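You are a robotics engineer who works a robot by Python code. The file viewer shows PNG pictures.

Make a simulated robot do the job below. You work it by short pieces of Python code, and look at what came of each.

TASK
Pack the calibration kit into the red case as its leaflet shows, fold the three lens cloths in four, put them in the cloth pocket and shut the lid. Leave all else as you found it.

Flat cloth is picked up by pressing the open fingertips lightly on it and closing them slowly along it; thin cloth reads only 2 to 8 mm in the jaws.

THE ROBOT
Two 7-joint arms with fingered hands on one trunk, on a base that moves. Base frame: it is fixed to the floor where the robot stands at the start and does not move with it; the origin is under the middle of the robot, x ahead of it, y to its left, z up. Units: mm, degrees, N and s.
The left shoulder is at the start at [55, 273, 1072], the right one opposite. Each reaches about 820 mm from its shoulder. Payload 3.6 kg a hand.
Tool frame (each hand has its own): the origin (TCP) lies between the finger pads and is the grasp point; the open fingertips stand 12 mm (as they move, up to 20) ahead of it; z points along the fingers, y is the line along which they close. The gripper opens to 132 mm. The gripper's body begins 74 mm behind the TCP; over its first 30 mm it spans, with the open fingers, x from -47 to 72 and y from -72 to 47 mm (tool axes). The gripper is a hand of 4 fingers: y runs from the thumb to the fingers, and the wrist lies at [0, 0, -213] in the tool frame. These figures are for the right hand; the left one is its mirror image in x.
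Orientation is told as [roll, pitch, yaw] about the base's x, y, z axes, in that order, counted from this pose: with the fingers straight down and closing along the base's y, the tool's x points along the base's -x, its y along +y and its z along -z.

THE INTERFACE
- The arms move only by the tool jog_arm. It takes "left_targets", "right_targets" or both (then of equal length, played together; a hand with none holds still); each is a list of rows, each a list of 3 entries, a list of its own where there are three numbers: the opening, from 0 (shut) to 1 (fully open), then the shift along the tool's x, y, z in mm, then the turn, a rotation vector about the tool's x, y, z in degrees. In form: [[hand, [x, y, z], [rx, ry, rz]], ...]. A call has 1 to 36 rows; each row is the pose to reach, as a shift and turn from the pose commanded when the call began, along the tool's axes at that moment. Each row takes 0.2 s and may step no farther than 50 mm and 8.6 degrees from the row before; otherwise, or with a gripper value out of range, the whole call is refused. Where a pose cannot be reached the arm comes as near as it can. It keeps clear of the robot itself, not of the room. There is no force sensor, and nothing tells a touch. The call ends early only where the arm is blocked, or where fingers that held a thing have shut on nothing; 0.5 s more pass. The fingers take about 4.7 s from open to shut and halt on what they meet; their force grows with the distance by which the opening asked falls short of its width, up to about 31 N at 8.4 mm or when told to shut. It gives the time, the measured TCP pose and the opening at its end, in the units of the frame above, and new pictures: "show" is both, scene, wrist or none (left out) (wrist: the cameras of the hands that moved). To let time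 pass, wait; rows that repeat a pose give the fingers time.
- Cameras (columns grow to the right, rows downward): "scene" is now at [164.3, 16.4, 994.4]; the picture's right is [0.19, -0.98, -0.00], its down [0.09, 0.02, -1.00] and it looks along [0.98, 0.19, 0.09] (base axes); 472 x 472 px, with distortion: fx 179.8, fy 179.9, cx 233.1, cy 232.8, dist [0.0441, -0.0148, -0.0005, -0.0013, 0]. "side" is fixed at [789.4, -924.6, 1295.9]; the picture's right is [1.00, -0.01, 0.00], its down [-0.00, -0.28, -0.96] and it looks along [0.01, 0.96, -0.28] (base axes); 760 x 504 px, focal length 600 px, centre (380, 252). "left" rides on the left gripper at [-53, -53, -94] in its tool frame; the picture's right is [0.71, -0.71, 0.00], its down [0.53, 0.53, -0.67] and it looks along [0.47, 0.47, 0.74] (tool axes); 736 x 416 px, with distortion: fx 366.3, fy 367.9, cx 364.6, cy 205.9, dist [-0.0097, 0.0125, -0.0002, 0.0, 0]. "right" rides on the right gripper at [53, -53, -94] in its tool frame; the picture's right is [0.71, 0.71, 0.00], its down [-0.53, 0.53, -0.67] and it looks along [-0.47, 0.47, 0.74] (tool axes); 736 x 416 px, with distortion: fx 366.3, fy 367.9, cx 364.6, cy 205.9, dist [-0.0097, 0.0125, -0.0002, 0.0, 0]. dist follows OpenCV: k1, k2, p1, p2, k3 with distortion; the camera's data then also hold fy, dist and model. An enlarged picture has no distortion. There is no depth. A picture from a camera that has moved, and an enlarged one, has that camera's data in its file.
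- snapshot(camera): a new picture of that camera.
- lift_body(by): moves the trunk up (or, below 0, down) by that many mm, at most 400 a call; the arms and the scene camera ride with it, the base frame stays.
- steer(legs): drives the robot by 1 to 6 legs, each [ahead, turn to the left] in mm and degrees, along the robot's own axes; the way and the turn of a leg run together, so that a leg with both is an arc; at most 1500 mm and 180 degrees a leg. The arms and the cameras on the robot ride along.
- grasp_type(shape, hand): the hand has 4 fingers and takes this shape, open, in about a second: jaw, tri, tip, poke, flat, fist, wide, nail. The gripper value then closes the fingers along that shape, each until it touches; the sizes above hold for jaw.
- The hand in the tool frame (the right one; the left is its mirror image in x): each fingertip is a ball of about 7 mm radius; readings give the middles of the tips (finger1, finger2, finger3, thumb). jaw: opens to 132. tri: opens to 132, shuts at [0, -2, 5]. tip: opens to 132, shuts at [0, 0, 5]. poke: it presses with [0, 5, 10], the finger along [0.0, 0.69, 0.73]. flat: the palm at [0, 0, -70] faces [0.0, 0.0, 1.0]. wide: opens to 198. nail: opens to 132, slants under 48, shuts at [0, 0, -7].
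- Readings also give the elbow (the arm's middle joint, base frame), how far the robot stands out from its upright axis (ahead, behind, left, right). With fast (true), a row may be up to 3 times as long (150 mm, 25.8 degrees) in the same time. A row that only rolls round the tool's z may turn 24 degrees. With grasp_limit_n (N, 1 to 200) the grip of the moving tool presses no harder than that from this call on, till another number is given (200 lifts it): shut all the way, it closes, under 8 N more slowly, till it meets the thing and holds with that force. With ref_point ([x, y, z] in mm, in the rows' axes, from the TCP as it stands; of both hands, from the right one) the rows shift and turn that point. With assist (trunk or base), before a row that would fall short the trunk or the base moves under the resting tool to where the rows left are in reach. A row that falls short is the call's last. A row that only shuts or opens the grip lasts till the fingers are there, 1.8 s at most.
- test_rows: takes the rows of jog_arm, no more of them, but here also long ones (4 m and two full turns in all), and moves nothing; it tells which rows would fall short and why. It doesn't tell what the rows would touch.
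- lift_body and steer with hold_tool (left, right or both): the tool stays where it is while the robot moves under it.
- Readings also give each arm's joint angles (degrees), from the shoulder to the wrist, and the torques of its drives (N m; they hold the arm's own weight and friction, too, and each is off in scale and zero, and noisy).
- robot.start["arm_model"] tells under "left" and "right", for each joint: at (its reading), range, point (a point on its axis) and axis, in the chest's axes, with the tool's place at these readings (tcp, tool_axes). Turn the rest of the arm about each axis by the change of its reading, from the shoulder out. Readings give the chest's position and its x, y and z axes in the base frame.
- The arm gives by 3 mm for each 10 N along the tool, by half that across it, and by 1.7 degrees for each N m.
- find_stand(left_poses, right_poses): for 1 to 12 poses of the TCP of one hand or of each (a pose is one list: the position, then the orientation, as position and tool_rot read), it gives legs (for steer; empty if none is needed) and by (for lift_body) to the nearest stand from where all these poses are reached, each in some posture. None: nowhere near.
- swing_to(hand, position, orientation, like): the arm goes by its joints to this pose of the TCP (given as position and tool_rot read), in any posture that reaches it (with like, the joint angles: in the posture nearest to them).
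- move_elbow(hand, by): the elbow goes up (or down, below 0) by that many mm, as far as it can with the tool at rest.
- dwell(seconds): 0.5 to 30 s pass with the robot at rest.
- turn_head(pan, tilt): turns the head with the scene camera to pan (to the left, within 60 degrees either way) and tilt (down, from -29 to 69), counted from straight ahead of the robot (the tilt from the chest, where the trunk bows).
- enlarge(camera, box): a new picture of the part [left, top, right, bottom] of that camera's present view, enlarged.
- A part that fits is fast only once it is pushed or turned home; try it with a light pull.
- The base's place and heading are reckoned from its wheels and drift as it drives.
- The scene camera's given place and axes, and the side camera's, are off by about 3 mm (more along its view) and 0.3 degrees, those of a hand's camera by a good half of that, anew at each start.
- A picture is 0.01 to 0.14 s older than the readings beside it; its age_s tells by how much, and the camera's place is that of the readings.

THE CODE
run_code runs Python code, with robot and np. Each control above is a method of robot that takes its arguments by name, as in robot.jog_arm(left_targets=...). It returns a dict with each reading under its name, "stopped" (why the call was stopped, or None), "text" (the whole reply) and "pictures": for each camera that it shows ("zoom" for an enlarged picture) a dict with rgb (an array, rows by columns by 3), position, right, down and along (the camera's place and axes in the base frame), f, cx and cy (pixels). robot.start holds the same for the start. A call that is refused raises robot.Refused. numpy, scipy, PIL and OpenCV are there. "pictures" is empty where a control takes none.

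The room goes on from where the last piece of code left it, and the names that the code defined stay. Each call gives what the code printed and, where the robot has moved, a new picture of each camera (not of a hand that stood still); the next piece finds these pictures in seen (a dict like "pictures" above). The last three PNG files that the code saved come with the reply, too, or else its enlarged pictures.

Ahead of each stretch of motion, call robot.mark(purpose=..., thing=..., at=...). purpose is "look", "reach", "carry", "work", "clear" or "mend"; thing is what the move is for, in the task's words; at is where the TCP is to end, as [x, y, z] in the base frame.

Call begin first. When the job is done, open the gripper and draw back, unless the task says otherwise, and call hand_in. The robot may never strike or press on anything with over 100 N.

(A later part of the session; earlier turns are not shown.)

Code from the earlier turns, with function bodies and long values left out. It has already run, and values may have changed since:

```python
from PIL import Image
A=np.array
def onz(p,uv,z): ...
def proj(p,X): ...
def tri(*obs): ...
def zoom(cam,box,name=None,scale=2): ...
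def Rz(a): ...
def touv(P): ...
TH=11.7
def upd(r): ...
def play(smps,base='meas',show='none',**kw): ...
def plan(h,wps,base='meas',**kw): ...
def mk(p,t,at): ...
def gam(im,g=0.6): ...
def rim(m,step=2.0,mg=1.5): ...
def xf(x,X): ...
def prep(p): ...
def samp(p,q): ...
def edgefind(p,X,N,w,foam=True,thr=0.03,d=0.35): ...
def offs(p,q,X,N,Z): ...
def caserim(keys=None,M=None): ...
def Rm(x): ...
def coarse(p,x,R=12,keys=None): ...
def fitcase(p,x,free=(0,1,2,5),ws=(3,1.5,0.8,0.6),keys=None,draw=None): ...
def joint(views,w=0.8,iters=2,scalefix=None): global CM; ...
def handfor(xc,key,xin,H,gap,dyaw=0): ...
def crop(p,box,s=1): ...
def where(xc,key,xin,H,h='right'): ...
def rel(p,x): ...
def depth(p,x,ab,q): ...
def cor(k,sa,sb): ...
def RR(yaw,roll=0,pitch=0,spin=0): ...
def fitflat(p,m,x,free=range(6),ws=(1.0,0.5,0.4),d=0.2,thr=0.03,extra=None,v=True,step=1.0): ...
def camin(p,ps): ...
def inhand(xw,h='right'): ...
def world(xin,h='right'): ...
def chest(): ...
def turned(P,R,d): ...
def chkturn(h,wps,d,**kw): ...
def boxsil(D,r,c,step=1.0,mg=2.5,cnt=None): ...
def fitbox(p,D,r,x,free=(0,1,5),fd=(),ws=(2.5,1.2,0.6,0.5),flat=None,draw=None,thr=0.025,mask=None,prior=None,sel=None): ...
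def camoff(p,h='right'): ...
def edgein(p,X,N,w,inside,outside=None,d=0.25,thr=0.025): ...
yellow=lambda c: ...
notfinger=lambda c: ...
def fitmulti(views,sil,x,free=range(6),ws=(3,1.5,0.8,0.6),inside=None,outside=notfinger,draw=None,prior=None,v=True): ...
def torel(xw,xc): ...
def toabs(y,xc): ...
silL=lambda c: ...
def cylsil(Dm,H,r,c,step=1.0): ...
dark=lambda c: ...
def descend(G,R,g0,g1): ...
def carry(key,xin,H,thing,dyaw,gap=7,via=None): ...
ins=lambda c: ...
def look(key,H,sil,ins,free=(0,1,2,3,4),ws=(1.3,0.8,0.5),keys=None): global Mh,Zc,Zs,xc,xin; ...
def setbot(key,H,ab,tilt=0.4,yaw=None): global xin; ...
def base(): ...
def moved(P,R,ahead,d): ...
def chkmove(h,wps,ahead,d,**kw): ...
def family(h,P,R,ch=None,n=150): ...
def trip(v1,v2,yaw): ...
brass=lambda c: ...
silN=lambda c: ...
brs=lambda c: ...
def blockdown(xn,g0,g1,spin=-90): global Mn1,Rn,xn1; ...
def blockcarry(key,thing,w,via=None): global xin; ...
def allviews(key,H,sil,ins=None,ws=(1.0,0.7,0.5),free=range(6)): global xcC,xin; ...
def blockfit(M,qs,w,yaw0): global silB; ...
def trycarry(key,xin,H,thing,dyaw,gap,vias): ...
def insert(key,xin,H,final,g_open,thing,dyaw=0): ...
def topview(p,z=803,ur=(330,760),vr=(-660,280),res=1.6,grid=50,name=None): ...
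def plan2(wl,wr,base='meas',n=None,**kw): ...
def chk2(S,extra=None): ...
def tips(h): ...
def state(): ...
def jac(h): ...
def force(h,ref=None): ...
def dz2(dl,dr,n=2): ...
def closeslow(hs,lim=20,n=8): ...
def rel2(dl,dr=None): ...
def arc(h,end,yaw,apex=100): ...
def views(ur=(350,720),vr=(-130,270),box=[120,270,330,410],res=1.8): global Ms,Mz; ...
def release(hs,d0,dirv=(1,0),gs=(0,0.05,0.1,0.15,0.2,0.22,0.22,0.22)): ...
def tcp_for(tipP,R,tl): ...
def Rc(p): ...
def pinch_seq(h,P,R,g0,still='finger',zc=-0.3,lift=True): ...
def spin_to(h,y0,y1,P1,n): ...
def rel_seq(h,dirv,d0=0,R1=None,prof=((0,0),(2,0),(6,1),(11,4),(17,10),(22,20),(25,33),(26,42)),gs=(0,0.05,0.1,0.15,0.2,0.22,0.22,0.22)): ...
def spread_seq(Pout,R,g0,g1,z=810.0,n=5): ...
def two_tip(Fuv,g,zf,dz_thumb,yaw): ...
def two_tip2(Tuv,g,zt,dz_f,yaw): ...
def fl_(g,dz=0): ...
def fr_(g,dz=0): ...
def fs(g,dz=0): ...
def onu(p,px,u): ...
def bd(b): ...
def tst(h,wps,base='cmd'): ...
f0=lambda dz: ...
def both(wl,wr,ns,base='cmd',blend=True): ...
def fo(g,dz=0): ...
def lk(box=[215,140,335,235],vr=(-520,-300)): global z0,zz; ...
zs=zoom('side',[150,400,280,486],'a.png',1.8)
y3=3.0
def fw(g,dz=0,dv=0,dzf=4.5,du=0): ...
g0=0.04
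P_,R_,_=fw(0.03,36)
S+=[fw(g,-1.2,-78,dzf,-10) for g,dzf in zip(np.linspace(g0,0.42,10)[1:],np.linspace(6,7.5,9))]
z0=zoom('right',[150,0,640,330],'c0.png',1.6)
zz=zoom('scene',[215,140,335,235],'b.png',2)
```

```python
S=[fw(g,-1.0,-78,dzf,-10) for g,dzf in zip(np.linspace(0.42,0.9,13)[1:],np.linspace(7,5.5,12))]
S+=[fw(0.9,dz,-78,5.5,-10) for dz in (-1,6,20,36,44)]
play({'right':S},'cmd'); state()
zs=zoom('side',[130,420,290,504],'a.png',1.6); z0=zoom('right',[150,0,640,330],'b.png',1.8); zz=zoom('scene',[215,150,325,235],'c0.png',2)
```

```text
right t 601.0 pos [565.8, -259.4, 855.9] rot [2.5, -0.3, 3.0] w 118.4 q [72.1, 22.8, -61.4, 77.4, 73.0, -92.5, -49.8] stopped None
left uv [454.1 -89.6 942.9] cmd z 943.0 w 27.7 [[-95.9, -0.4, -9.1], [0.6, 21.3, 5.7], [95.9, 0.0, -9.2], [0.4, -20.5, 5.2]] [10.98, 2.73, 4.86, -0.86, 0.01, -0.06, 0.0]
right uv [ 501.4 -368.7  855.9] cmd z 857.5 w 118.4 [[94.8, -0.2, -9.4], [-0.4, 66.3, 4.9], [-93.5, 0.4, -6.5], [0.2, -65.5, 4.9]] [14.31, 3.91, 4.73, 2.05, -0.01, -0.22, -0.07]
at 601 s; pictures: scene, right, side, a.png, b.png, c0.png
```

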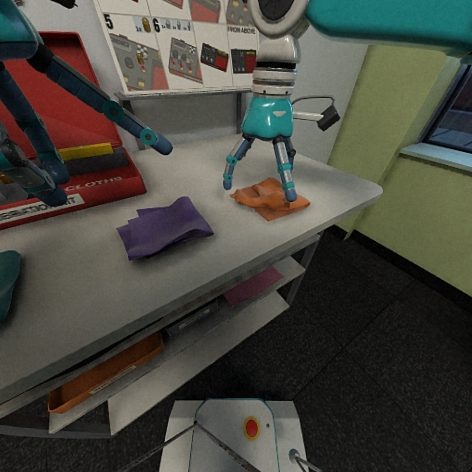

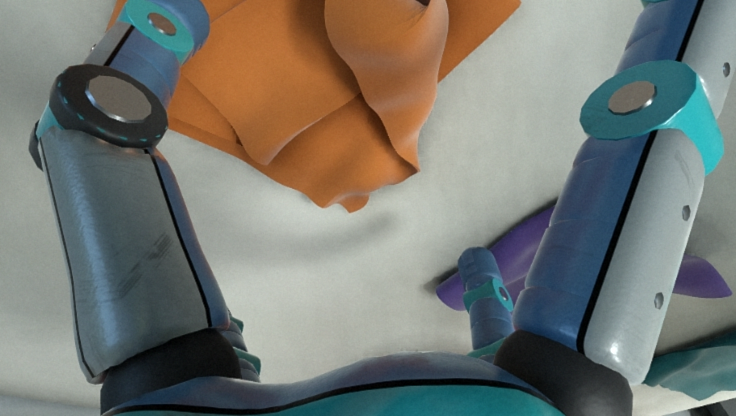

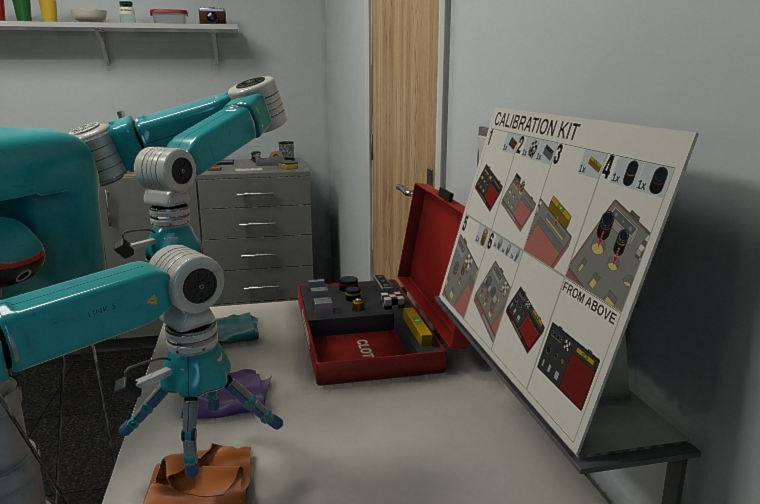

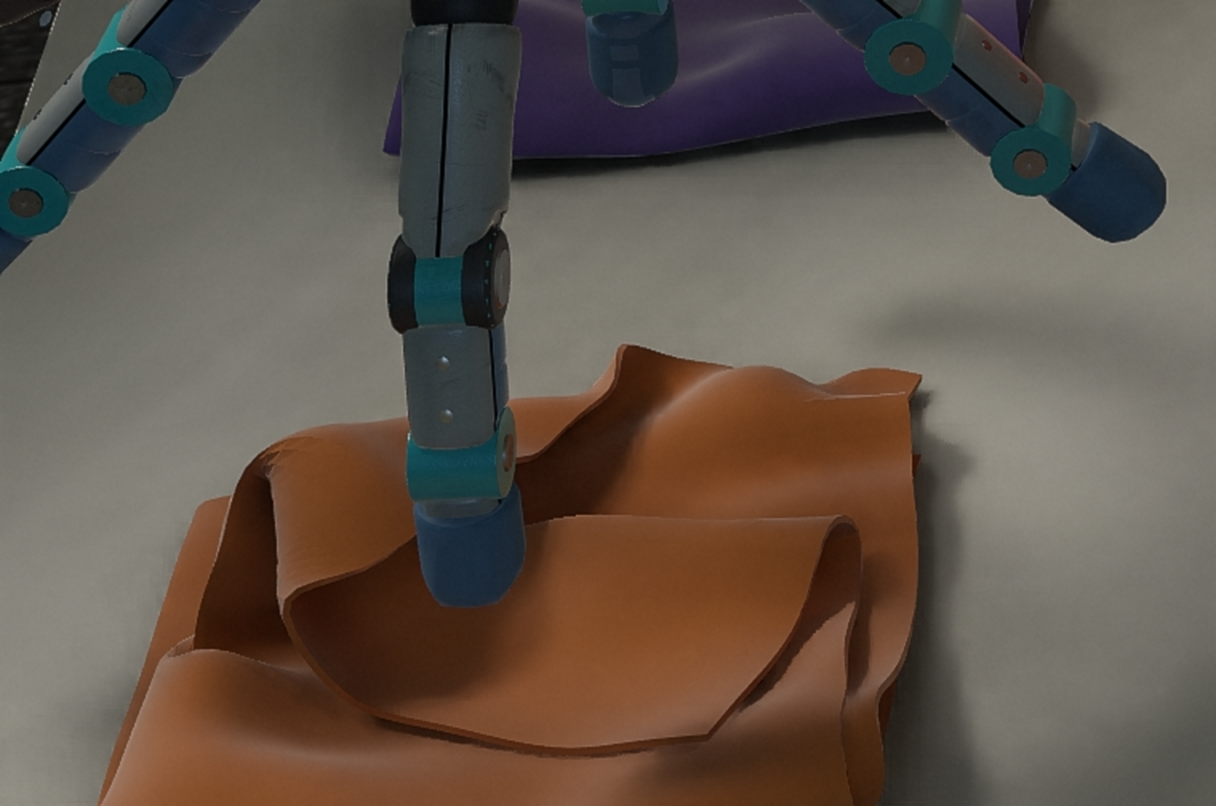

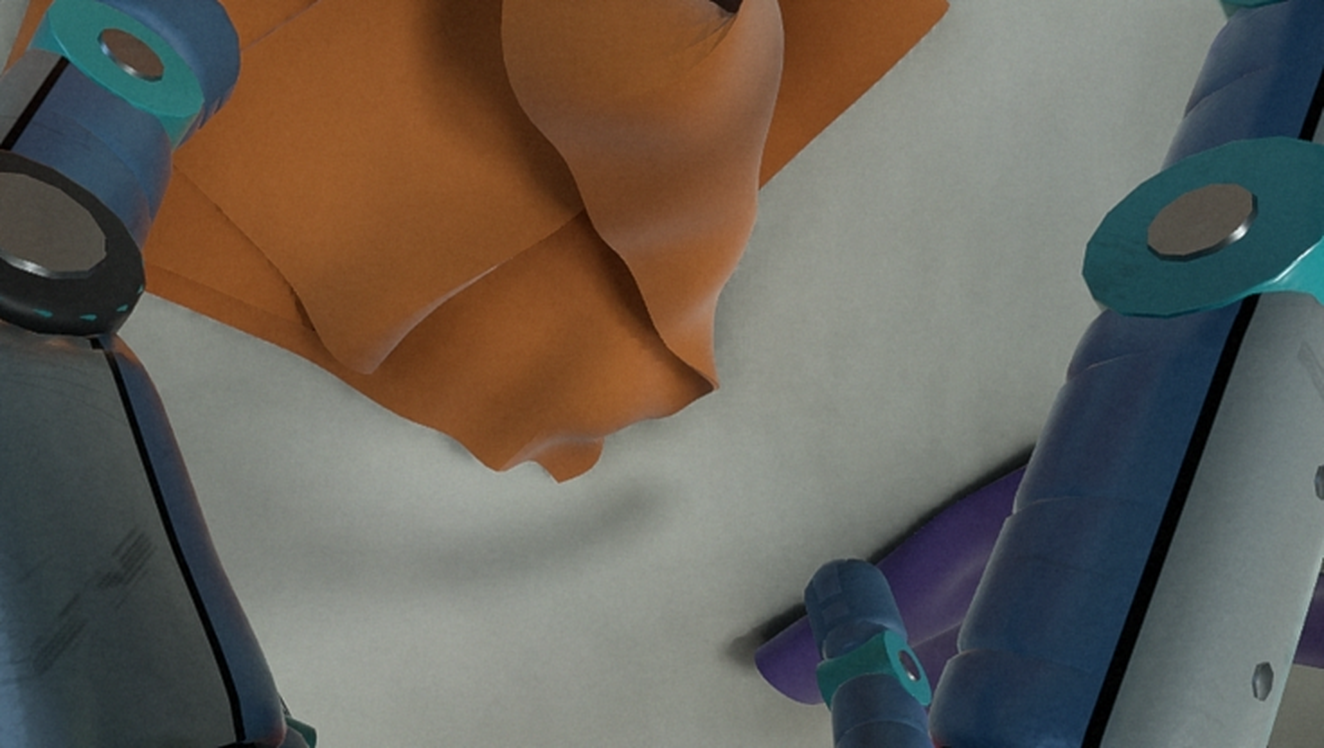

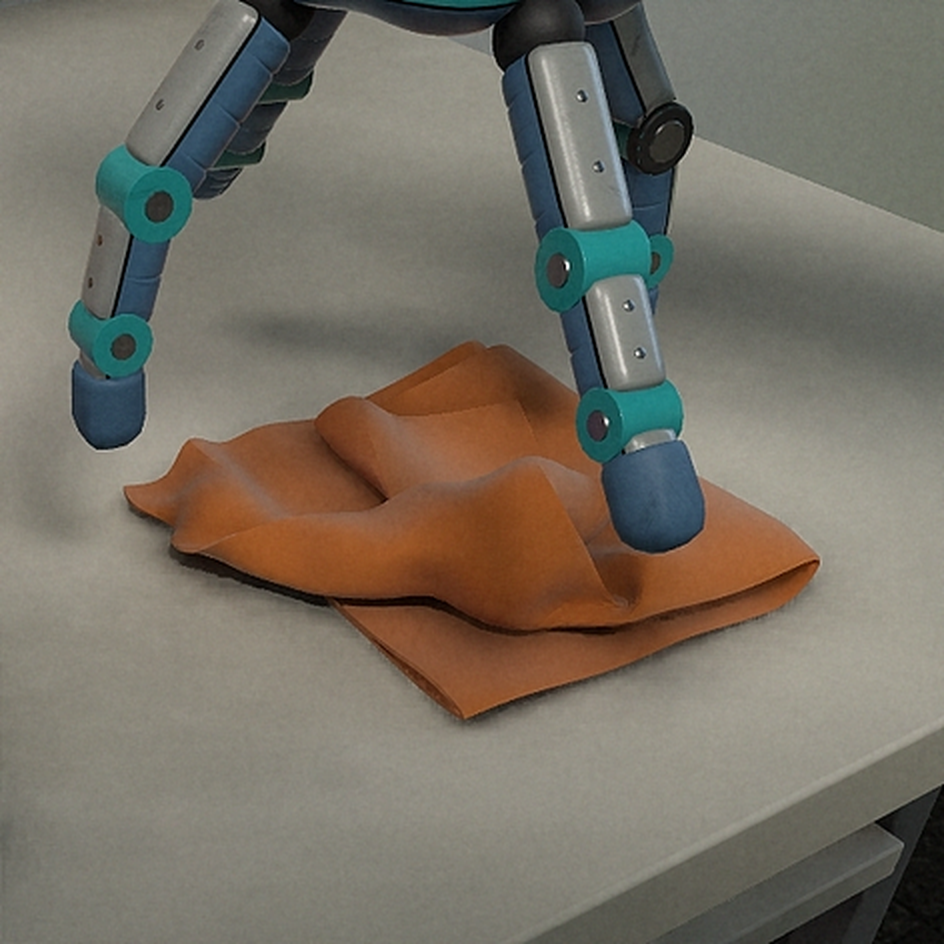

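```python
T=tips('right')
print([touv(t).round(1) for t in T]); print([proj(zs,t) for t in T]); print([proj(zz,t) for t in T])
def sidefix(z,du=-9,dv=0,dz=-4):
    q=dict(z); q['position']=A(z['position'],float)+Rz(TH)@A([du,dv,dz]); return q
zf=sidefix(zs); print([proj(zf,t) for t in T])
for nm,obs in (('corner',((zz,(540,460)),(zf,(285,600)))),('B far',((zz,(518,400)),(zf,(712,738)))),('pucker',((zz,(632,607)),(zf,(172,652)))),('B hem far',((zz,(350,398)),(zf,(845,518)))),('T far',((zz,(124,490)),(zf,(921,376)))),('T pt',((zz,(180,553)),(zf,(625,347)))),('bot near',((zz,(465,718)),(zf,(200,505))))):
    X,e=tri(*obs); print(nm,touv(X).round(1),[float(x) for x in e])
Image.fromarray(np.hstack([topview(zz,z=808,ur=(410,610),vr=(-500,-280),res=3.4,grid=20),topview(zf,z=812,ur=(410,610),vr=(-500,-280),res=3.4,grid=20)])).save('a.png')
```

```text
[array([ 407.6, -355. ,  864.8]), array([ 511.9, -303.1,  853.9]), array([ 593.8, -382.8,  862.9]), array([ 491.4, -433.2,  848.1])]
[array([[-59.46, 298.34]]), array([[617.78, 120.57]]), array([[1094.06,  267.5 ]]), array([[436.22, 613.7 ]])]
[array([[657.66, 511.6 ]]), array([[114.97, 410.33]]), array([[207.88, 177.3 ]]), array([[615.29, 327.55]])]
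[array([[ -4.26, 270.55]]), array([[667.53,  95.38]]), array([[1147.33,  240.17]]), array([[495.02, 583.53]])]
corner [ 462.6 -396.   830.7] [9.7, 9.7]
B far [ 521.1 -435.   816.1] [0.6, 0.6]
pucker [ 435.4 -391.7  814.1] [0.3, 0.3]
B hem far [ 540.6 -391.5  821.3] [1.7, 1.7]
T far [ 553.2 -329.7  806.5] [0.8, 0.8]
T pt [ 504.1 -317.7  814.9] [2.8, 2.8]
bot near [ 432.1 -340.8  806.5] [0.2, 0.2]
at 601 s; pictures: a.png
```

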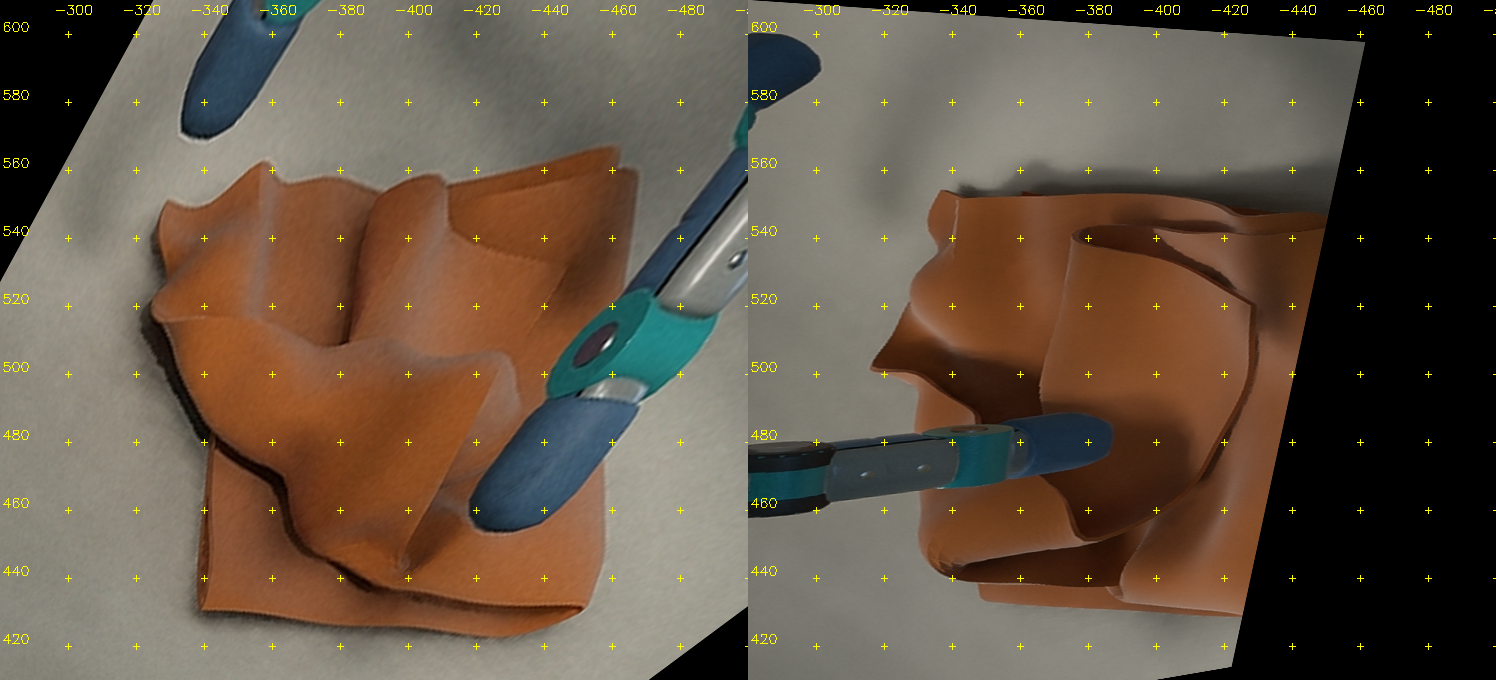

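```python
y3=7.5
def fw(g,dz=0,dzf=3.0): return two_tip2((462,-443),g,804.8+dz,dzf,y3)
g0=0.04
P_,R_,_=fw(0.03,40)
S=plan('right',[(P_,R_,0.015)],'cmd',n=22)
S+=[fw(0.015,32),fw(g0,22),fw(g0,13),fw(g0,6),fw(g0,2),fw(g0,0)]
S+=[fw(g,0,dzf) for g,dzf in zip(np.linspace(g0,0.33,8)[1:],np.linspace(3.5,5.5,7))]
mk('mend','orange lens cloth',S[-1][0])
play({'right':S},'cmd'); z0=zoom('right',[150,0,640,330],'c0.png',1.6); zz=zoom('scene',[215,150,325,235],'b.png',2); state(); print([touv(t).round(1) for t in tips('right')])
```

```text
right t 608.5 pos [539.9, -312.8, 815.5] rot [5.1, -0.2, 7.5] w 46.5 q [64.8, 31.1, -61.6, 82.4, 73.3, -87.9, -59.2] stopped None
left uv [453.6 -89.2 942.8] cmd z 943.0 w 27.7 [[-95.9, -0.4, -9.1], [0.6, 21.3, 5.7], [95.9, 0.0, -9.2], [0.4, -20.5, 5.2]] [11.44, 3.32, 4.91, -0.86, 0.04, -0.01, 0.02]
right uv [ 465.3 -415.8  815.5] cmd z 812.5 w 46.5 [[92.3, -0.4, -5.2], [0.0, 20.6, 3.5], [-93.5, 0.4, -6.5], [0.6, -30.7, 3.9]] [9.7, 3.35, 2.85, 1.71, 0.25, -0.05, -0.11]
[array([ 373.1, -409.9,  820.3]), array([ 466.8, -395. ,  813.8]), array([ 558.5, -422.8,  822.3]), array([ 462.5, -445.9,  808.9])]
at 609 s; pictures: scene, right, side, c0.png, b.png
```

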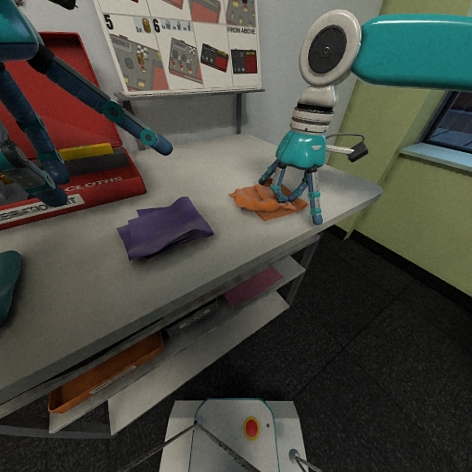

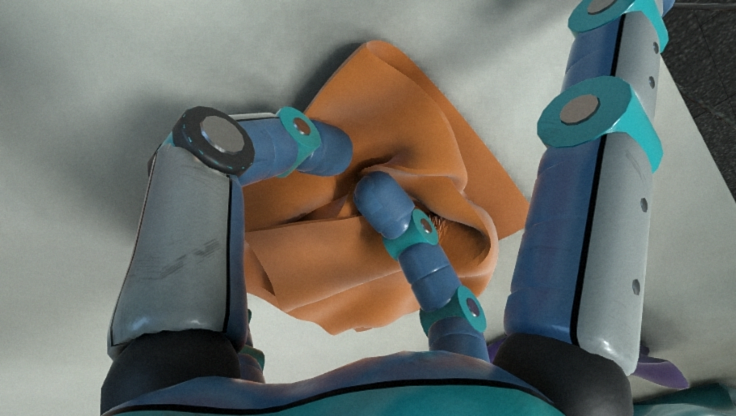

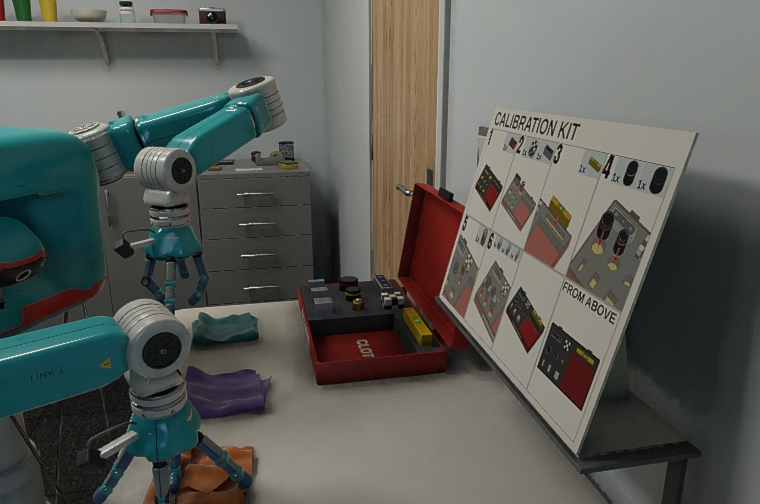

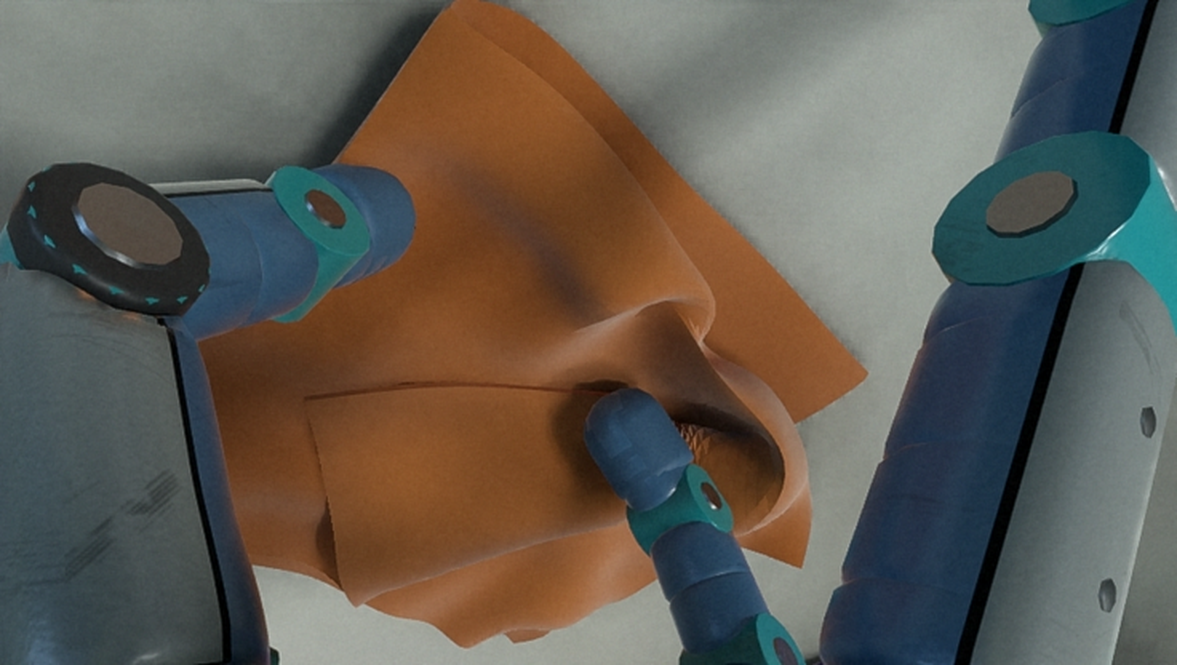

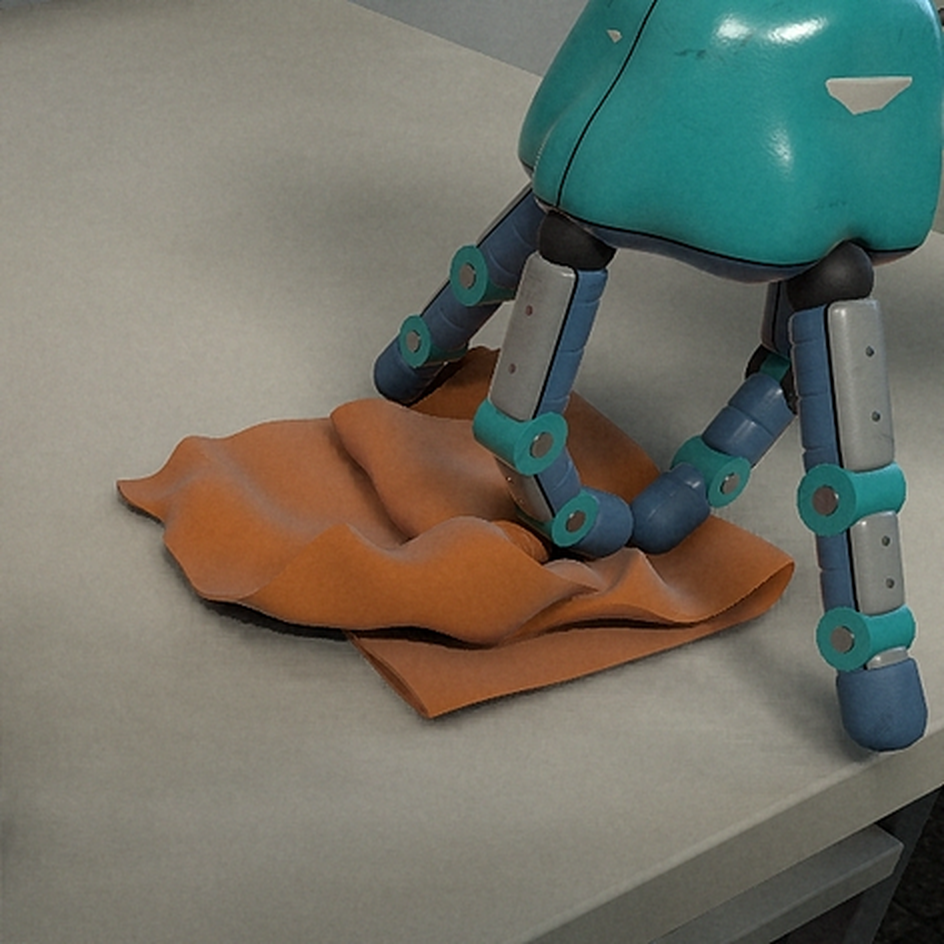

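```python
r=upd(robot.snapshot(camera='right')); state()
S=[fw(g,0.3,dzf) for g,dzf in zip(np.linspace(0.2,0.95,19),np.r_[np.linspace(4.5,5.2,6),np.linspace(5.2,4.5,13)])]
S+=[fw(0.96,dz,4.5) for dz in (0.3,7,21,37,46)]
play({'right':S},'cmd'); state()
zs=zoom('side',[130,420,290,504],'a.png',1.6); z0=zoom('right',[150,0,640,330],'b.png',1.8); zz=zoom('scene',[215,150,325,235],'c0.png',2)
```

```text
left uv [453.6 -89.2 942.8] cmd z 943.0 w 27.7 [[-95.9, -0.4, -9.1], [0.6, 21.3, 5.7], [95.9, 0.0, -9.2], [0.4, -20.5, 5.2]] [11.44, 3.32, 4.91, -0.86, 0.04, -0.01, 0.02]
right uv [ 465.3 -415.8  815.5] cmd z 812.5 w 46.5 [[92.3, -0.4, -5.2], [0.0, 20.6, 3.5], [-93.5, 0.4, -6.5], [0.6, -30.7, 3.9]] [9.7, 3.35, 2.85, 1.71, 0.25, -0.05, -0.11]
right t 616.1 pos [533.2, -271.6, 856.3] rot [2.1, 0.0, 7.3] w 125.4 q [69.2, 27.9, -61.3, 87.5, 73.2, -94.1, -49.8] stopped None
left uv [454.  -89.7 942.9] cmd z 943.0 w 27.7 [[-95.9, -0.4, -9.1], [0.6, 21.3, 5.7], [95.9, 0.0, -9.2], [0.4, -20.5, 5.2]] [10.86, 2.82, 4.74, -0.86, 0.01, -0.04, -0.02]
right uv [ 467.  -374.1  856.3] cmd z 858.0 w 125.4 [[92.3, -0.4, -5.2], [0.4, 70.0, 5.2], [-91.8, 0.4, -6.3], [0.2, -69.5, 5.9]] [13.98, 3.97, 5.65, 1.77, -0.05, -0.17, -0.07]
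at 616 s; pictures: scene, right, side, a.png, b.png, c0.png
```

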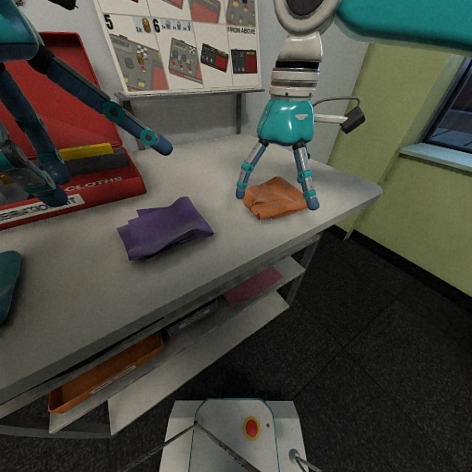

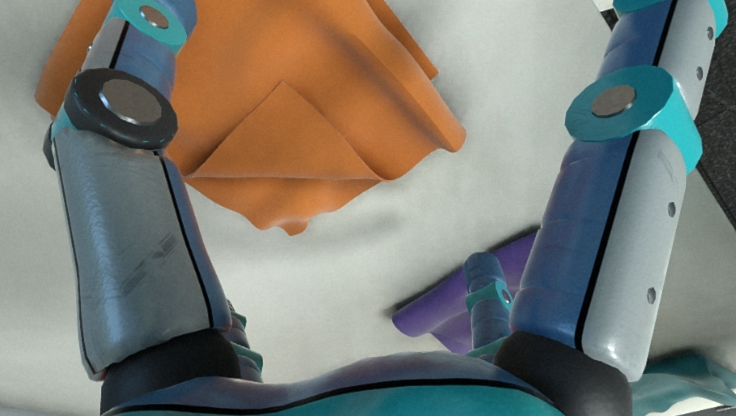

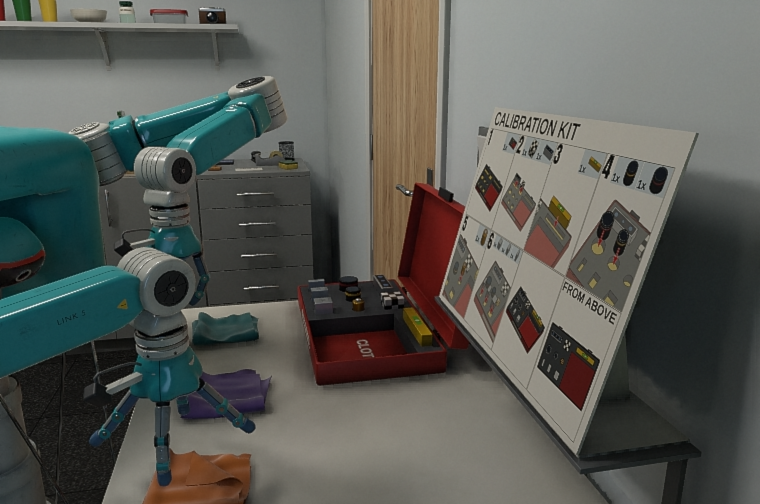

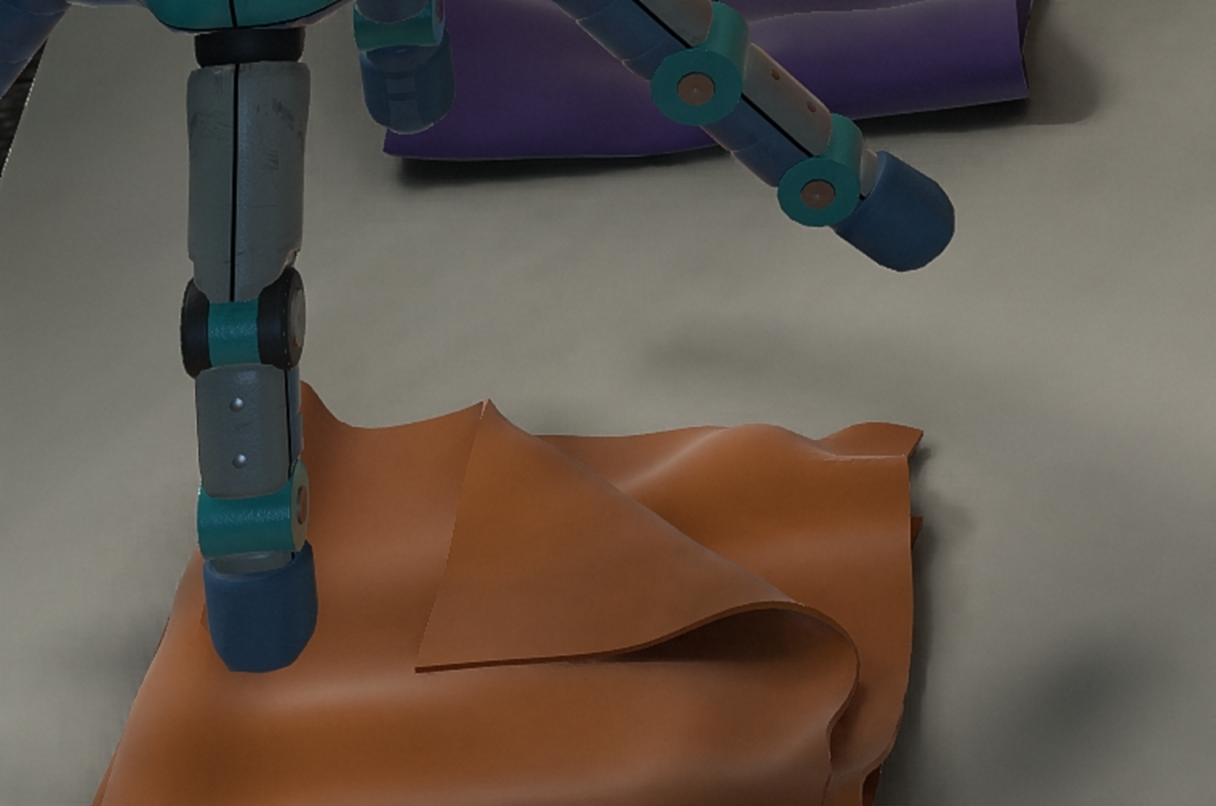

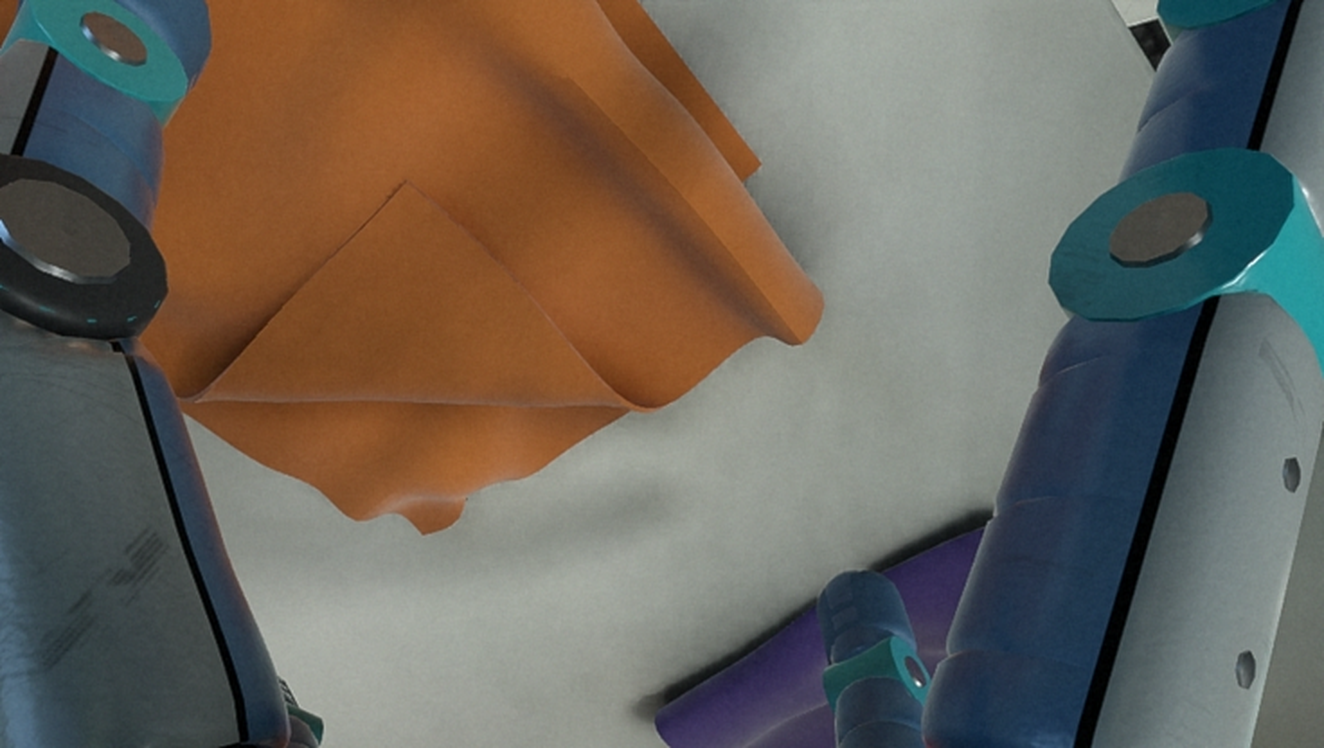

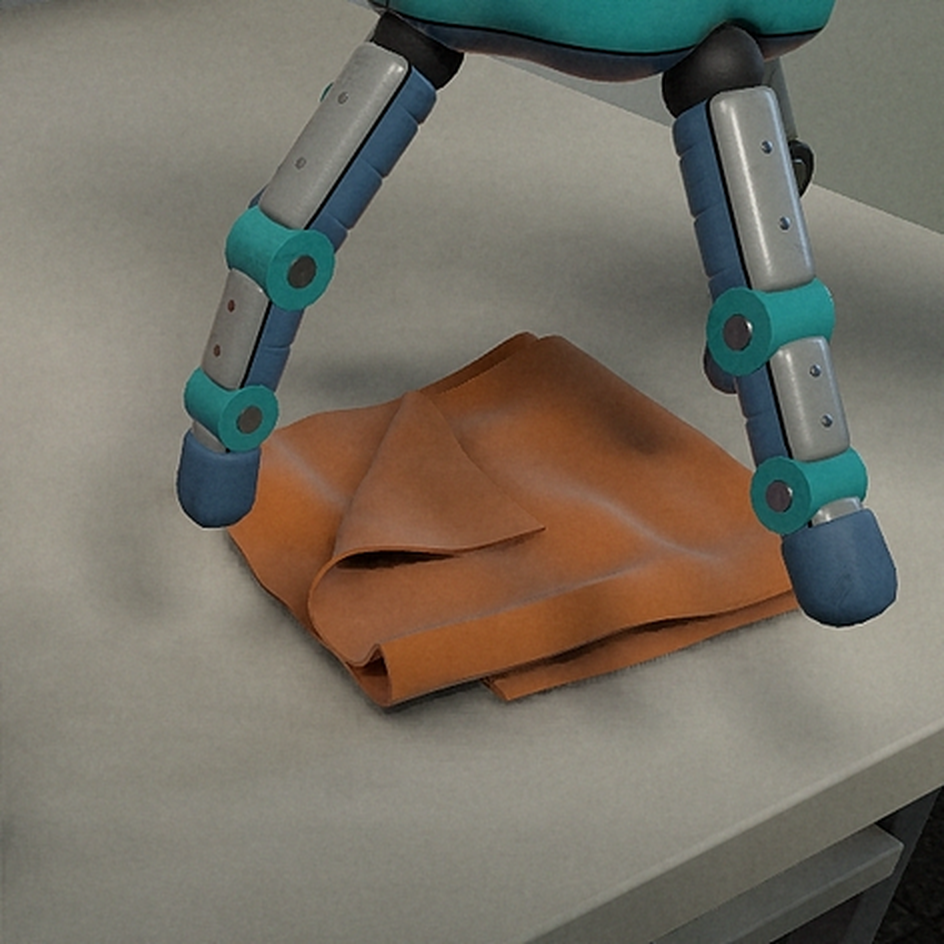

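```python
for nm,obs in (('tip',((zz,(545,528)),(z0,(405,182)))),('fold far',((zz,(410,392)),(z0,(195,402)))),('fold near',((zz,(315,580)),(z0,(628,408)))),('near corner',((zz,(390,705)),(z0,(822,315)))),('bot near',((zz,(505,699)),(z0,(760,165))))):
    X,e=tri(*obs); print(nm,touv(X).round(1),[float(x) for x in e])
p=robot.snapshot(camera='right')['pictures']['right']
Image.fromarray(np.hstack([topview(zz,z=808,ur=(410,610),vr=(-500,-280),res=3.4,grid=20),topview(p,z=808,ur=(410,610),vr=(-500,-280),res=3.4,grid=20)])).save('a.png')
```

```text
tip [ 477.  -405.9  808.8] [0.2, 0.2]
fold far [ 540.6 -414.5  815.6] [0.4, 0.4]
fold near [ 488.7 -342.9  810.1] [0.3, 0.3]
near corner [ 445.8 -329.1  808.3] [2.0, 2.0]
bot near [ 436.6 -357.5  802.1] [0.4, 0.4]
at 616 s; pictures: a.png
```

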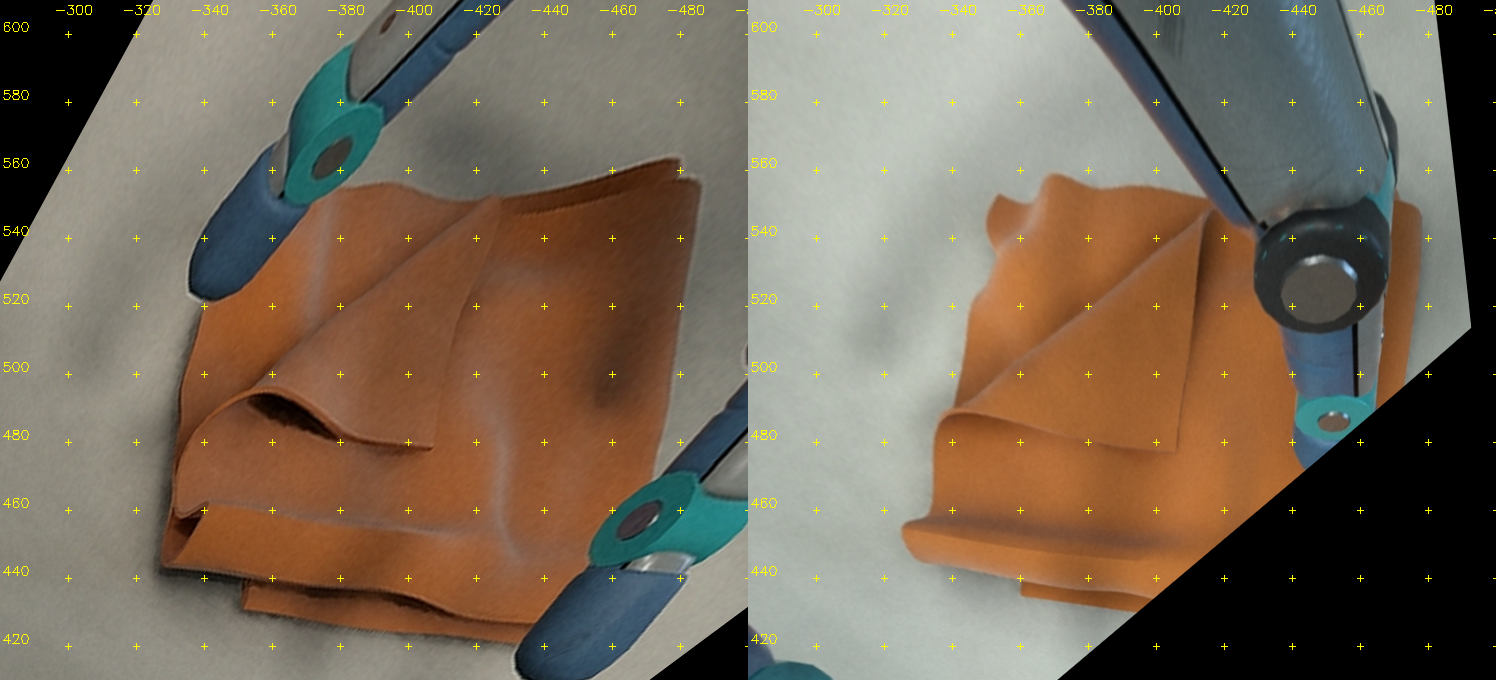

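```python
y3=38-78.3
def fw(g,dz=0,dzf=3.0): return two_tip2((455,-425),g,805.2+dz,dzf,y3)
g0=0.06
P_,R_,_=fw(0.04,34)
S=plan('right',[(P_,R_,0.03)],'cmd',n=23)
S+=[fw(0.03,27),fw(g0,18),fw(g0,10),fw(g0,4),fw(g0,0)]
S2=[fw(g,0,dzf) for g,dzf in zip(np.linspace(g0,0.97,23)[1:],np.r_[np.linspace(3,4,8),np.linspace(4,4,14)])]+[fw(0.98,dz,4) for dz in (0.3,7,21,37,46)]
mk('mend','orange lens cloth',S2[-1][0])
play({'right':S+S2[:8]},'cmd') if False else None
# one unbroken sweep: the approach ends in the air, the second call lands and sweeps
play({'right':S[:-4]},'cmd'); play({'right':S[-4:]+S2},'cmd'); state()
zs=zoom('side',[130,420,290,504],'a.png',1.6); z0=zoom('right',[150,0,640,330],'b.png',1.8); zz=zoom('scene',[215,150,325,235],'c0.png',2)
```

```text
right t 621.4 pos [536.9, -318.2, 836.4] rot [9.6, 0.2, -40.3] w 4.2 q [60.1, 34.7, -54.4, 91.7, 68.6, -88.0, -9.9] stopped None
right t 628.3 pos [578.0, -270.0, 856.6] rot [1.8, 0.0, -40.3] w 129.1 q [70.6, 21.0, -57.2, 74.6, 68.1, -95.0, -9.7] stopped None
left uv [454.  -89.7 942.8] cmd z 943.0 w 27.7 [[-95.9, -0.4, -9.1], [0.6, 21.3, 5.7], [95.9, 0.0, -9.2], [0.4, -20.5, 5.2]] [11.03, 2.91, 4.93, -0.73, 0.02, -0.02, 0.01]
right uv [ 511.2 -381.6  856.6] cmd z 858.2 w 129.1 [[92.7, -0.2, -5.4], [-0.6, 70.8, 4.6], [-95.5, -0.4, -7.8], [-0.8, -70.4, 5.7]] [14.74, 4.15, 5.25, 2.32, -0.04, -0.2, -0.06]
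at 628 s; pictures: scene, right, side, a.png, b.png, c0.png
```

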